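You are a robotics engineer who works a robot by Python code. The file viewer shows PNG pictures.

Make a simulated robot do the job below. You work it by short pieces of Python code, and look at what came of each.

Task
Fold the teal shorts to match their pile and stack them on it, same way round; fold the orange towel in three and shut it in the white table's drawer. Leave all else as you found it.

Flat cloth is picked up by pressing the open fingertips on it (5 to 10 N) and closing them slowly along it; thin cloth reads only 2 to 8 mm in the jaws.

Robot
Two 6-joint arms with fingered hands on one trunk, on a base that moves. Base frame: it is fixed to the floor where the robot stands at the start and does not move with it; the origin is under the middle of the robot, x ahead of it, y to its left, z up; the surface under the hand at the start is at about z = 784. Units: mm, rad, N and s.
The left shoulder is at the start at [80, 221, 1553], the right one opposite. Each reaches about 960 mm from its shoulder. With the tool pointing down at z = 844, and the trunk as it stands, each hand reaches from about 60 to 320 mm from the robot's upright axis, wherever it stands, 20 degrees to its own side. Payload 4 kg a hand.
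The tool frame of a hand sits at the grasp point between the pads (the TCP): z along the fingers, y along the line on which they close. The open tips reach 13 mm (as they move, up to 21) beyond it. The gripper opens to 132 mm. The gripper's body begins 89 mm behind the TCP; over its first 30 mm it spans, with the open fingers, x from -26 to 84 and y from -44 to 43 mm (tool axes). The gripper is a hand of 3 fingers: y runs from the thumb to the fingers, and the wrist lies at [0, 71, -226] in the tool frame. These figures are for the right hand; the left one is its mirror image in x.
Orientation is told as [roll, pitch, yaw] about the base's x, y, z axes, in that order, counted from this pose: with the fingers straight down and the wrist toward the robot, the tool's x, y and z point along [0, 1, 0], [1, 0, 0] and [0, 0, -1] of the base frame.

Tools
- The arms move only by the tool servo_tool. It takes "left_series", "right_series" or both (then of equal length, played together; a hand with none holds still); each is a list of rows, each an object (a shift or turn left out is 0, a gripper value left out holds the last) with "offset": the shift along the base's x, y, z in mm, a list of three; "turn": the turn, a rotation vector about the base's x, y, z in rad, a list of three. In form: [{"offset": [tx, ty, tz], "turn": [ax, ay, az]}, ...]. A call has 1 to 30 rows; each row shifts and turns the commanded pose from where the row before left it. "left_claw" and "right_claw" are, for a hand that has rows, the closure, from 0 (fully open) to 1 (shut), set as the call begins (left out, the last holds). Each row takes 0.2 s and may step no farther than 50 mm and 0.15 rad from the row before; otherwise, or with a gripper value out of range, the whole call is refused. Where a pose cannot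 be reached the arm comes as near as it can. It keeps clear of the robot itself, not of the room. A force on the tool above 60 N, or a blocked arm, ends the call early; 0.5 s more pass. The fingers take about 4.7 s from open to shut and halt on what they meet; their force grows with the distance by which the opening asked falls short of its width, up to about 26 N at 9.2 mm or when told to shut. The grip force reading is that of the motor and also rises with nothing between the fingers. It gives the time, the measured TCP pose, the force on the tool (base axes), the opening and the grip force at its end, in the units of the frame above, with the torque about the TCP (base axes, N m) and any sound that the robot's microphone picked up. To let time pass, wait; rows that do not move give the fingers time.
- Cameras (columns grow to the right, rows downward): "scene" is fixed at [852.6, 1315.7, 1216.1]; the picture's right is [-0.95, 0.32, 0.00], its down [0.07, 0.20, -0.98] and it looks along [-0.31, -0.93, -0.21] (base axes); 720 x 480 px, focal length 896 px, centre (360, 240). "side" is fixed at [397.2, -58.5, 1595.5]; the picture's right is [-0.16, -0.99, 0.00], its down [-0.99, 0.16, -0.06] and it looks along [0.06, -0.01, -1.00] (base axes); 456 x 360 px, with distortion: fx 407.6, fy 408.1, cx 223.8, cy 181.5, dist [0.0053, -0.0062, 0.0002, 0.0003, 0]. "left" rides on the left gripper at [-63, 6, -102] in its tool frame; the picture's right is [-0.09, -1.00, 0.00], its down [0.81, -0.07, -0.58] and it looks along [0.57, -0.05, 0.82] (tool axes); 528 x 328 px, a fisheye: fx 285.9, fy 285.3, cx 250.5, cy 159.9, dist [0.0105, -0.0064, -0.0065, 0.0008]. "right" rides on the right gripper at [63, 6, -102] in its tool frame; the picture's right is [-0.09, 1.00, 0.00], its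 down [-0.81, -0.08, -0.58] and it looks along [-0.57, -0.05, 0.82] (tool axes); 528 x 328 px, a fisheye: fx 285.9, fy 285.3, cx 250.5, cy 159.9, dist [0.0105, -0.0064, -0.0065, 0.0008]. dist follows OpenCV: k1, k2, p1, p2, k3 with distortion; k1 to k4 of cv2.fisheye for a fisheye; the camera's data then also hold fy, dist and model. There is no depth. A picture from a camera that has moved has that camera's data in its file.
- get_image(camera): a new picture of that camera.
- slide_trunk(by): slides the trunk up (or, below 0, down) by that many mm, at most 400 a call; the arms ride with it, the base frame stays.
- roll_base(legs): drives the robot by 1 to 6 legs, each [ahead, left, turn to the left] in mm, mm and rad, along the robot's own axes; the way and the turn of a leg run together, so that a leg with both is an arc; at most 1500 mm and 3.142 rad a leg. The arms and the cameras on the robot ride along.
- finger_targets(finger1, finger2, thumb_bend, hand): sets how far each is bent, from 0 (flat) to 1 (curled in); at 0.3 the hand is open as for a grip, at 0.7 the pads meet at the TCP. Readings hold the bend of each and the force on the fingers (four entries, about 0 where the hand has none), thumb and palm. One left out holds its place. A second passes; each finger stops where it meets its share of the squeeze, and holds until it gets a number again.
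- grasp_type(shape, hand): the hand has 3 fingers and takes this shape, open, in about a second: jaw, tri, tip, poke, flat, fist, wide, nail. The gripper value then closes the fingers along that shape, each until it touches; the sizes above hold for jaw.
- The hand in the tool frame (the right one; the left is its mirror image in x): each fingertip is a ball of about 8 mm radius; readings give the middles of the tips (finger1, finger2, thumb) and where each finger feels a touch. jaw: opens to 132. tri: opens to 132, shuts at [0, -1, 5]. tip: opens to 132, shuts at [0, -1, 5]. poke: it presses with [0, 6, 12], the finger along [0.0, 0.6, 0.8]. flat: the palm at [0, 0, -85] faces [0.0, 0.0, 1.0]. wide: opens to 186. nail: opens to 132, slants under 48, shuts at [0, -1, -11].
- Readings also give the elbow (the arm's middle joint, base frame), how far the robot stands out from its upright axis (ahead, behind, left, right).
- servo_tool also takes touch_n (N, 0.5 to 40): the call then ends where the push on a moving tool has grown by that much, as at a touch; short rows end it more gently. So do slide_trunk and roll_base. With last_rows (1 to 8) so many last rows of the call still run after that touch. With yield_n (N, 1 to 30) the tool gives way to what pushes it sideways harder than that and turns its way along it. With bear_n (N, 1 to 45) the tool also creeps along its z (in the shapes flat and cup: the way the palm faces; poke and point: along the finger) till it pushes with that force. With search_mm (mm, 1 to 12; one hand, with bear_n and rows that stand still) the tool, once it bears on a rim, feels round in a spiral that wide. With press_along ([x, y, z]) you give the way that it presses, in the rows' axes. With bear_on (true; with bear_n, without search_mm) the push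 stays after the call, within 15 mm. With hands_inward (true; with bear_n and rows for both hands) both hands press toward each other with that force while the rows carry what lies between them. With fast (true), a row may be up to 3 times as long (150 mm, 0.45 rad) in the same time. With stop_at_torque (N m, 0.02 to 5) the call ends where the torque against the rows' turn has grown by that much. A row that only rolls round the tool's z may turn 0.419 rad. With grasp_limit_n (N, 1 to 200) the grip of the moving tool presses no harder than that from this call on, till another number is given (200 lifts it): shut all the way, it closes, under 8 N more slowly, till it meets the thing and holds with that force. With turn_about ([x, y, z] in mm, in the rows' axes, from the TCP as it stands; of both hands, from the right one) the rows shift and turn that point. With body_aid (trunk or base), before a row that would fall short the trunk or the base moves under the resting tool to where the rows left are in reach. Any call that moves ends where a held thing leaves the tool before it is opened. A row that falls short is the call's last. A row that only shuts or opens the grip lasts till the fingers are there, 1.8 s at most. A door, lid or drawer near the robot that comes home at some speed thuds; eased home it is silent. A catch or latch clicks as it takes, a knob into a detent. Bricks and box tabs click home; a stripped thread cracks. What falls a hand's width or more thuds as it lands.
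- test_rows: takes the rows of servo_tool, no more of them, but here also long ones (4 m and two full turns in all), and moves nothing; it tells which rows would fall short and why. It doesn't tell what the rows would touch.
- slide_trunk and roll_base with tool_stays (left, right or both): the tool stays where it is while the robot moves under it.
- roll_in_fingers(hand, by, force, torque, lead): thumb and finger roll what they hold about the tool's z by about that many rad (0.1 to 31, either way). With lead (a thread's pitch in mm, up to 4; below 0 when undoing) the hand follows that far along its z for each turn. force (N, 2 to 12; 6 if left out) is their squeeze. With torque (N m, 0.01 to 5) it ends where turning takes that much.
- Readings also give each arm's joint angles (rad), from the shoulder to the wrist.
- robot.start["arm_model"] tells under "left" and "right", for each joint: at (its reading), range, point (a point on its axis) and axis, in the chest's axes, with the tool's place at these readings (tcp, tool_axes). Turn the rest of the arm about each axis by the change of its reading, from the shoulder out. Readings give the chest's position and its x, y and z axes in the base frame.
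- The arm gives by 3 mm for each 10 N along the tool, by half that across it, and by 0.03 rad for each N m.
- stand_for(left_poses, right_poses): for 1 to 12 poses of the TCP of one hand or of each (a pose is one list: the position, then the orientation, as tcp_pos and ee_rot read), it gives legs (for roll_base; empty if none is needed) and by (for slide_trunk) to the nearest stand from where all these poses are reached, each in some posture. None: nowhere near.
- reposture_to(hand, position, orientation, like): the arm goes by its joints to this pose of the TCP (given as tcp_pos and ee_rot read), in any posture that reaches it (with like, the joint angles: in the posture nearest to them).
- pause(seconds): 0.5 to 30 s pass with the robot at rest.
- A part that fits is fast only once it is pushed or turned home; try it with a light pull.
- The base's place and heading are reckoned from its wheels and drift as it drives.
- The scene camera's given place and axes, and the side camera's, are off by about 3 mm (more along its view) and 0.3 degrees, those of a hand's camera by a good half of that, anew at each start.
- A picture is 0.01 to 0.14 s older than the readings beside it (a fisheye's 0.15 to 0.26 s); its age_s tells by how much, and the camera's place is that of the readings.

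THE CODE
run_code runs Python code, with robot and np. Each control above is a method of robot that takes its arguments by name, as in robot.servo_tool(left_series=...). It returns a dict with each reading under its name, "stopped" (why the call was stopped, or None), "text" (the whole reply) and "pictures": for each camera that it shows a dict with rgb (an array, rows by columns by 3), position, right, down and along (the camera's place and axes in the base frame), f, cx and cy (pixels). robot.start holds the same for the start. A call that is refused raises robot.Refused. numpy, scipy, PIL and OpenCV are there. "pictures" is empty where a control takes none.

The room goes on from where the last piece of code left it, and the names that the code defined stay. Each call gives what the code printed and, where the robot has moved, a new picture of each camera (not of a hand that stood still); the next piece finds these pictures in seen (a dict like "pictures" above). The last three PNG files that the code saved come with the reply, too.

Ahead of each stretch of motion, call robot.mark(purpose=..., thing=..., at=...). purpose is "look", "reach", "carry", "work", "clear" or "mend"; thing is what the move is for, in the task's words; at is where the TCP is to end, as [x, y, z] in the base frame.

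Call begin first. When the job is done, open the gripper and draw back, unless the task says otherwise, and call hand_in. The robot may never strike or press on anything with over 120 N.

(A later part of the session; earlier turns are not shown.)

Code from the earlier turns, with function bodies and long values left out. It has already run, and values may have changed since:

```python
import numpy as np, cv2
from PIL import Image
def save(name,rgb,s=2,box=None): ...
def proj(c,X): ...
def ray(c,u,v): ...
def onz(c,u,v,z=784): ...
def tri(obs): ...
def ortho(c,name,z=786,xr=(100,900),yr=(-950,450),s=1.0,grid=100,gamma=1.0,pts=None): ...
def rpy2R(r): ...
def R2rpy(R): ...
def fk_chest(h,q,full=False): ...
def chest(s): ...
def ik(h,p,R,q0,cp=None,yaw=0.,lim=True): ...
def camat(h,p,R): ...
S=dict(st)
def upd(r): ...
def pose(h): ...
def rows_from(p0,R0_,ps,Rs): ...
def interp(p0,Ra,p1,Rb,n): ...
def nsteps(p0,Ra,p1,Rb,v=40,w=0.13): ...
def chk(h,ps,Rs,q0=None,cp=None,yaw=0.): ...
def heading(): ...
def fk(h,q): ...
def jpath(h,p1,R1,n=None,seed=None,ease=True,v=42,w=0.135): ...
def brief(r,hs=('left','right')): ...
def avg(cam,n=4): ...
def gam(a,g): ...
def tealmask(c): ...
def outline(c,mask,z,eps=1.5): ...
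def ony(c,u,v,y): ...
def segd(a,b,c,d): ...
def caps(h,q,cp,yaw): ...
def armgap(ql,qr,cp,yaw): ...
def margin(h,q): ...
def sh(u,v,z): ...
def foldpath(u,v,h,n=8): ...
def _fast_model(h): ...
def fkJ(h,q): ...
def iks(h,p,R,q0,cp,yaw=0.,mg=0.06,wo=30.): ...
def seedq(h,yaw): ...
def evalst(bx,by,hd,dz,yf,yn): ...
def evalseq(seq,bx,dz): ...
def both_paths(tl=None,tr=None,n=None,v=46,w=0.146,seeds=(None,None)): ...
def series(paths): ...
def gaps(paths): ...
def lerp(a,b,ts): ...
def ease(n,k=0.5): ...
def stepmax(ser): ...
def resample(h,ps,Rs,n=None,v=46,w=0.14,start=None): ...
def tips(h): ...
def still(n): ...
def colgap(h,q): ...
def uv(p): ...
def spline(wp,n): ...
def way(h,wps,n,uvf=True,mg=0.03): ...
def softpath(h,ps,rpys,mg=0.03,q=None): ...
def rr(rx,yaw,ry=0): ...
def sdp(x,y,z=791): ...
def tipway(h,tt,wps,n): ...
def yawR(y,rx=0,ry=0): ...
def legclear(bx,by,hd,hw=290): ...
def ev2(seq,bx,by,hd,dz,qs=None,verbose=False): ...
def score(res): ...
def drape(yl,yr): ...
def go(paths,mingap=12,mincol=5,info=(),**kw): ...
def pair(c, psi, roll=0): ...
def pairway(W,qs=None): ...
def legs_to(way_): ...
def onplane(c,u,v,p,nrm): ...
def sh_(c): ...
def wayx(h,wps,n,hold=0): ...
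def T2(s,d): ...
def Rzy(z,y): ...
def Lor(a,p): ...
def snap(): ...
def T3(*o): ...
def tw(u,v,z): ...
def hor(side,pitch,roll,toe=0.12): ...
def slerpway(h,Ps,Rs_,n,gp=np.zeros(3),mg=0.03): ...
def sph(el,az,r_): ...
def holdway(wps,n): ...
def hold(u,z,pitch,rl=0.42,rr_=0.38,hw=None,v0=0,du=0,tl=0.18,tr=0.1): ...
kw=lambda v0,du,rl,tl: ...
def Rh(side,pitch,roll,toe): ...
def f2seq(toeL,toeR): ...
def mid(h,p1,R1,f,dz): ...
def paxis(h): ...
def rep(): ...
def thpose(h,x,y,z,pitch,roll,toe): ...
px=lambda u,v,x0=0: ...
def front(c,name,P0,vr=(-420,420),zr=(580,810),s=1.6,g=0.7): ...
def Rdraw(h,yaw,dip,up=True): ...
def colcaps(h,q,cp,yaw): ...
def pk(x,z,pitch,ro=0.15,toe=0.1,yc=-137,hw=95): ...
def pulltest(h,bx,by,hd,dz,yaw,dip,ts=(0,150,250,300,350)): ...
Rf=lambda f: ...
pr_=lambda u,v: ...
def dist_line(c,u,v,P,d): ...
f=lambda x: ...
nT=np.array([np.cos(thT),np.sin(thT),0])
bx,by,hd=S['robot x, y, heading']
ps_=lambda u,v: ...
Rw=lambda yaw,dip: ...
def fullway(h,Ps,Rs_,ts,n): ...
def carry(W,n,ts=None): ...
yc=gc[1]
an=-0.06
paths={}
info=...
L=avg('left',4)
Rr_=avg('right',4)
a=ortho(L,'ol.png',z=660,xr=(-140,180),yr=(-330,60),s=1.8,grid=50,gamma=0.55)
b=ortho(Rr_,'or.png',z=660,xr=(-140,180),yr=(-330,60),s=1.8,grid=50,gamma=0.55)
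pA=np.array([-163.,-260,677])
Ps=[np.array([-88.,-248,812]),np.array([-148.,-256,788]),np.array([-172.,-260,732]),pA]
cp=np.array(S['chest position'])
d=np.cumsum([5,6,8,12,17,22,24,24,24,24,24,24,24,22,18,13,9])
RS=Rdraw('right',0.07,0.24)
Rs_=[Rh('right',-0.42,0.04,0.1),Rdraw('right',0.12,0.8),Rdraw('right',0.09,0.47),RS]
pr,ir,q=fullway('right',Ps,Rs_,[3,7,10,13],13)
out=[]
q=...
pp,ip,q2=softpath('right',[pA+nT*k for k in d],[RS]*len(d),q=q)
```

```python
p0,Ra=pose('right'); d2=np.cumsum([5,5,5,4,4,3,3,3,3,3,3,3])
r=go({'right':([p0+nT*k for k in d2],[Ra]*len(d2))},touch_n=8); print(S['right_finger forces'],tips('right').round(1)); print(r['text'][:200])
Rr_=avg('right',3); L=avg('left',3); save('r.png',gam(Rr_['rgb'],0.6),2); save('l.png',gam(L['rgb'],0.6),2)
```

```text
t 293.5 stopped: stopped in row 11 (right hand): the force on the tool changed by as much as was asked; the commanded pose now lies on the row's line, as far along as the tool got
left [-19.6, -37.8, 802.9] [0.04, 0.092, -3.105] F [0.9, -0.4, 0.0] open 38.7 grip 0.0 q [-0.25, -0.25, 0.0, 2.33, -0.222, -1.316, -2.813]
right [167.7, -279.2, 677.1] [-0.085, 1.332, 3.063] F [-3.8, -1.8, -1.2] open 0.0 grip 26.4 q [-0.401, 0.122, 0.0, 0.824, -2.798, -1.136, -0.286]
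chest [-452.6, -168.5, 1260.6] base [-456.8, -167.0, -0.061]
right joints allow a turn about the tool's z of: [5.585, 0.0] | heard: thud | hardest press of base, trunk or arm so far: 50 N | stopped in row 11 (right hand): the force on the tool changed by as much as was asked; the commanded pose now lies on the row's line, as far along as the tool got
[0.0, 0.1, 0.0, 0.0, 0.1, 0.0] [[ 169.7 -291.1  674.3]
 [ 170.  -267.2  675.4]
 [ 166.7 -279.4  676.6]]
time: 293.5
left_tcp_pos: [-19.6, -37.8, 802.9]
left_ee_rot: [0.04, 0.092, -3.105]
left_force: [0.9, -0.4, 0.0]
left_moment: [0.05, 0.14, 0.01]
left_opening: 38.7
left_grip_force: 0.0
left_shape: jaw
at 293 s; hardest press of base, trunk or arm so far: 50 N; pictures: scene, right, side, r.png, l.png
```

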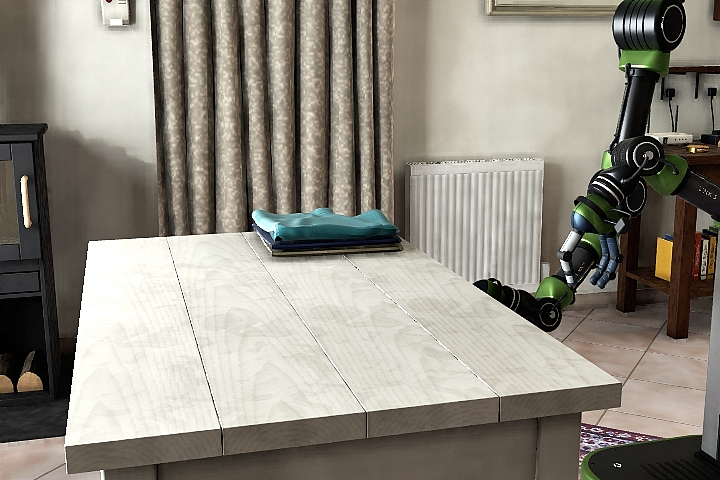

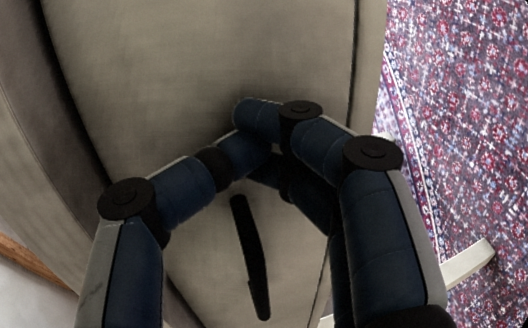

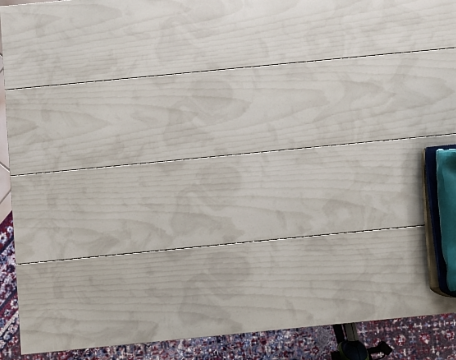

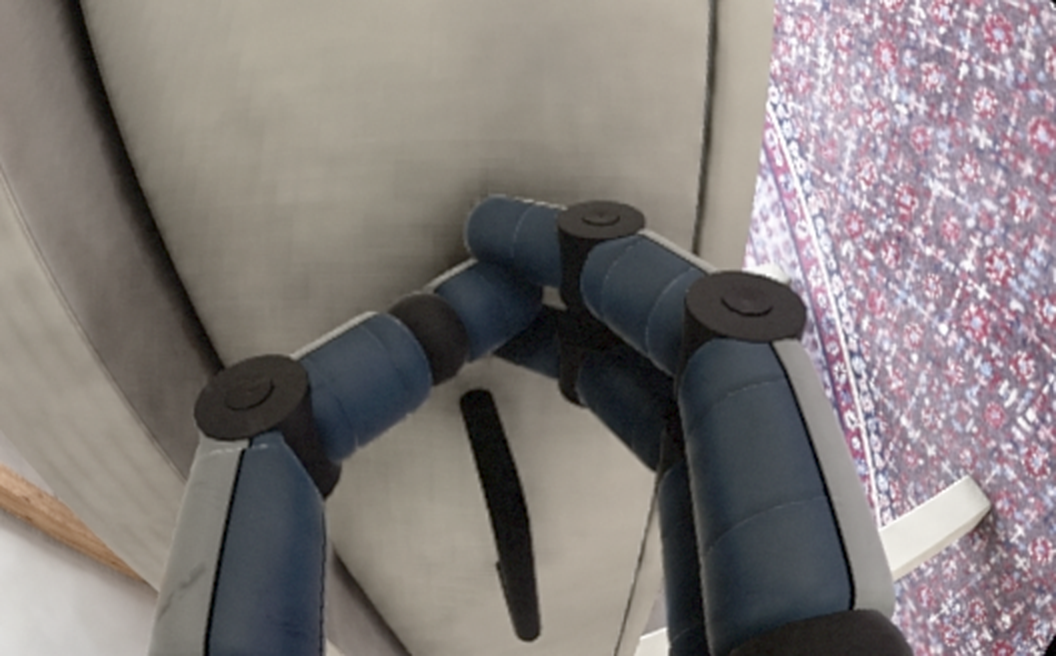

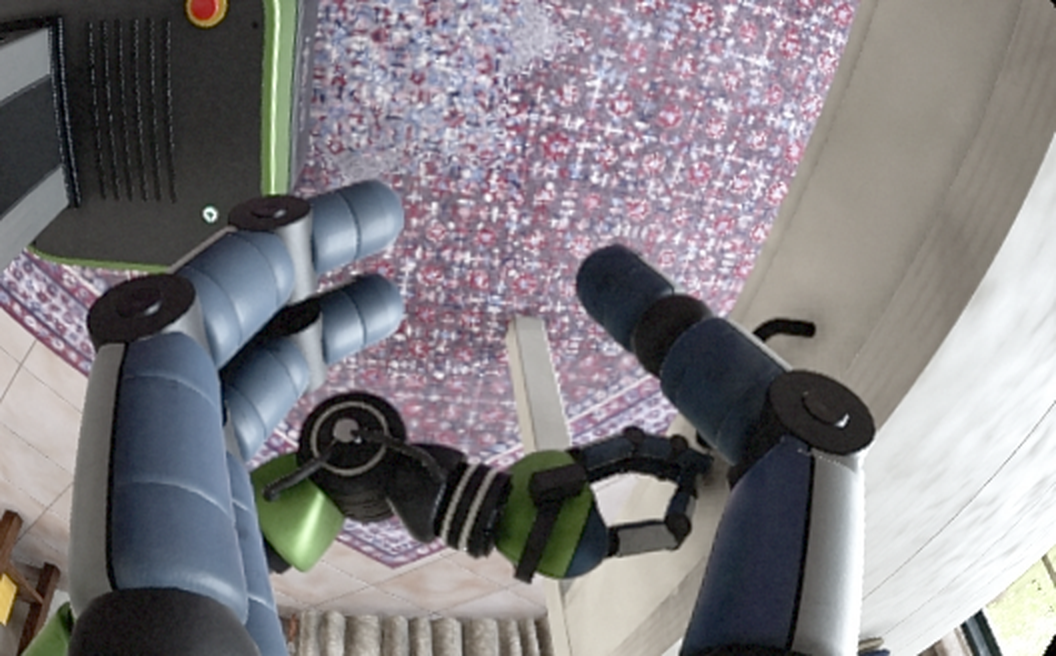

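```python
p0,Ra=pose('right'); n=14; e=ease(n,0.7)
pr,ir,q=softpath('right',[p0-nT*170*t+np.array([0,0,12*t*t]) for t in e],[Ra]*n)
pl0,Rl0=pose('left')
robot.mark(purpose='clear',thing="white table's drawer",at=[float(a) for a in pr[0][-1]])
r=go({'right':pr,'left':([pl0]*n,[Rl0]*n)},info=ir,left_claw=0,right_claw=0)
r=upd(robot.pause(seconds=1.5)); brief(r)
L=avg('left',4); Rr_=avg('right',4); sc=avg('scene',4); sd=avg('side',4)
save('r.png',gam(Rr_['rgb'],0.6),2); save('l.png',gam(L['rgb'],0.6),2); save('sc.png',sc['rgb'],6,box=(235,185,425,280))
```

```text
t 296.7 stopped: None
left [-19.9, -38.0, 802.9] [0.04, 0.094, -3.105] F [0.8, -0.6, 1.0] open 131.4 grip 0.0 q [-0.25, -0.25, 0.0, 2.328, -0.22, -1.314, -2.813]
right [-1.9, -269.5, 689.6] [-0.086, 1.333, 3.065] F [-1.7, -1.9, -0.7] open 132.0 grip 0.0 q [-0.749, -0.297, 0.0, 1.297, -2.487, -1.227, -0.586]
chest [-453.5, -168.8, 1260.6] base [-456.8, -167.0, -0.061]
left joints allow a turn about the tool's z of: [0.175, -1.222] | right joints allow a turn about the tool's z of: [5.236, -0.349] | hardest press of base, trunk or arm so far: 50 N
t 298.2 stopped: None
left [-19.9, -38.0, 802.9] [0.04, 0.093, -3.105] F [0.9, -0.9, 1.1] open 131.4 grip 0.1 q [-0.25, -0.25, 0.0, 2.328, -0.22, -1.314, -2.813]
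right [-1.7, -269.2, 689.7] [-0.087, 1.333, 3.063] F [-1.5, -2.0, -0.4] open 132.0 grip 0.0 q [-0.749, -0.297, 0.0, 1.295, -2.489, -1.227, -0.585]
chest [-453.5, -168.7, 1260.6] base [-456.9, -167.0, -0.061]
hardest press of base, trunk or arm so far: 50 N
at 298 s; hardest press of base, trunk or arm so far: 50 N; pictures: scene, right, left, side, r.png, l.png, sc.png
```

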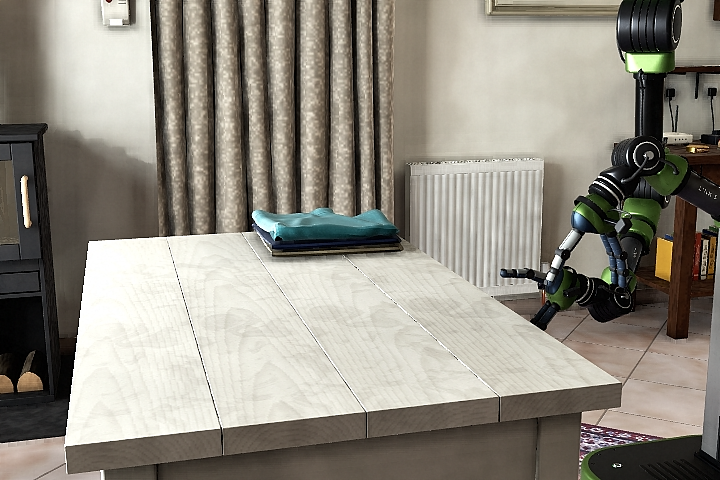

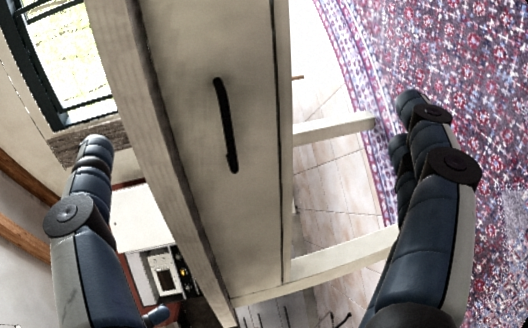

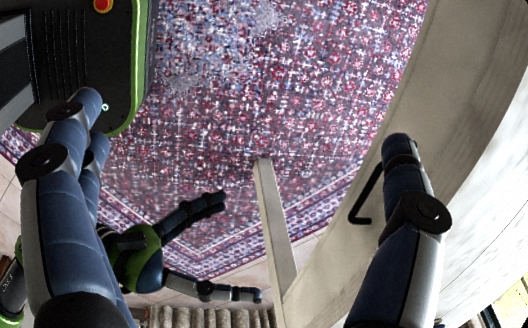

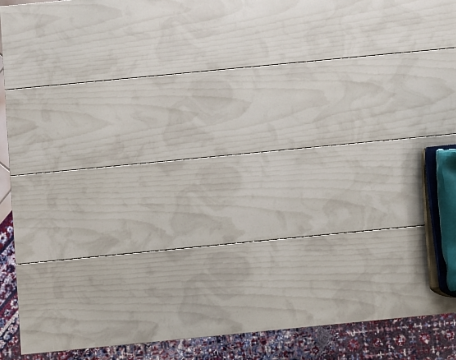

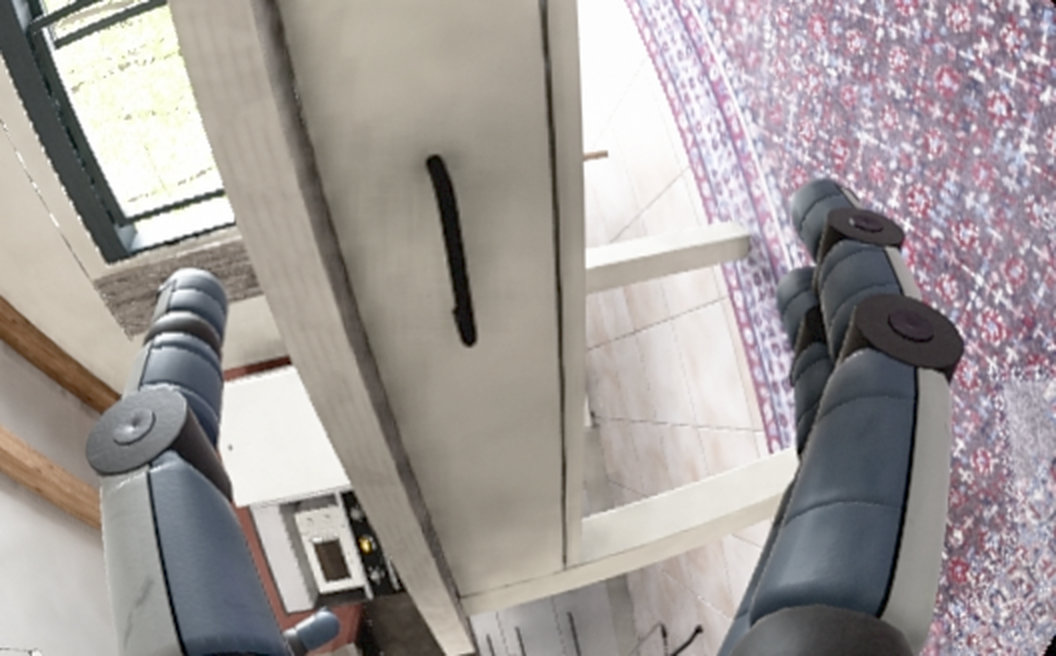

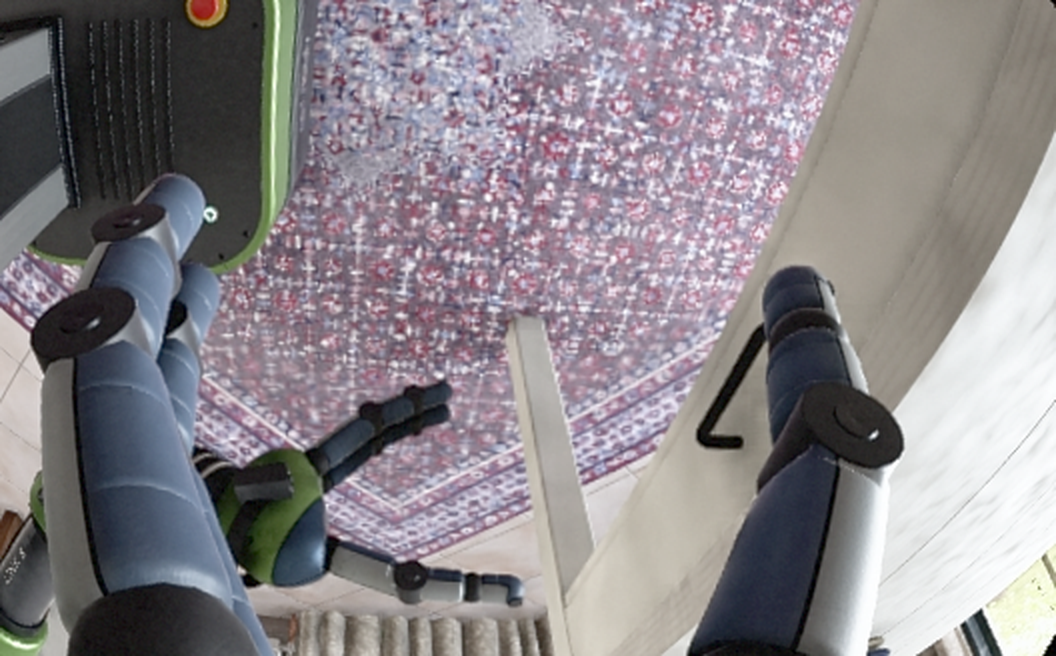

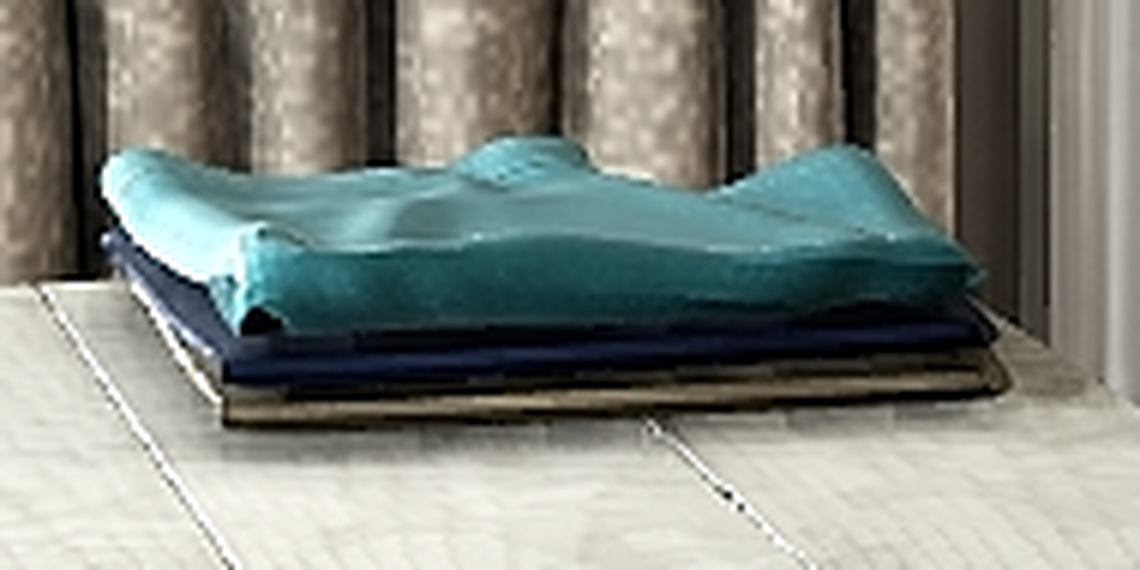

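```python
X,e=T3((L,738/2-0.5,442/2-0.5),(Rr_,435/2-0.5,161/2-0.5)); print('right foot now',X,e,'along runners vs. start (left foot 187.8,-135):',round(float((X-np.array([187.8,-135,684.9]))@nT),1))
```

```text
right foot now [ 180.3 -235.9  683.3] [[0.5, 1.6], [2.0, 0.8]] along runners vs. start (left foot 187.8,-135): -1.4
at 298 s; hardest press of base, trunk or arm so far: 50 N; pictures: none, as the robot has not moved
```

Request:
hand_in()

```text
Handed in.
```

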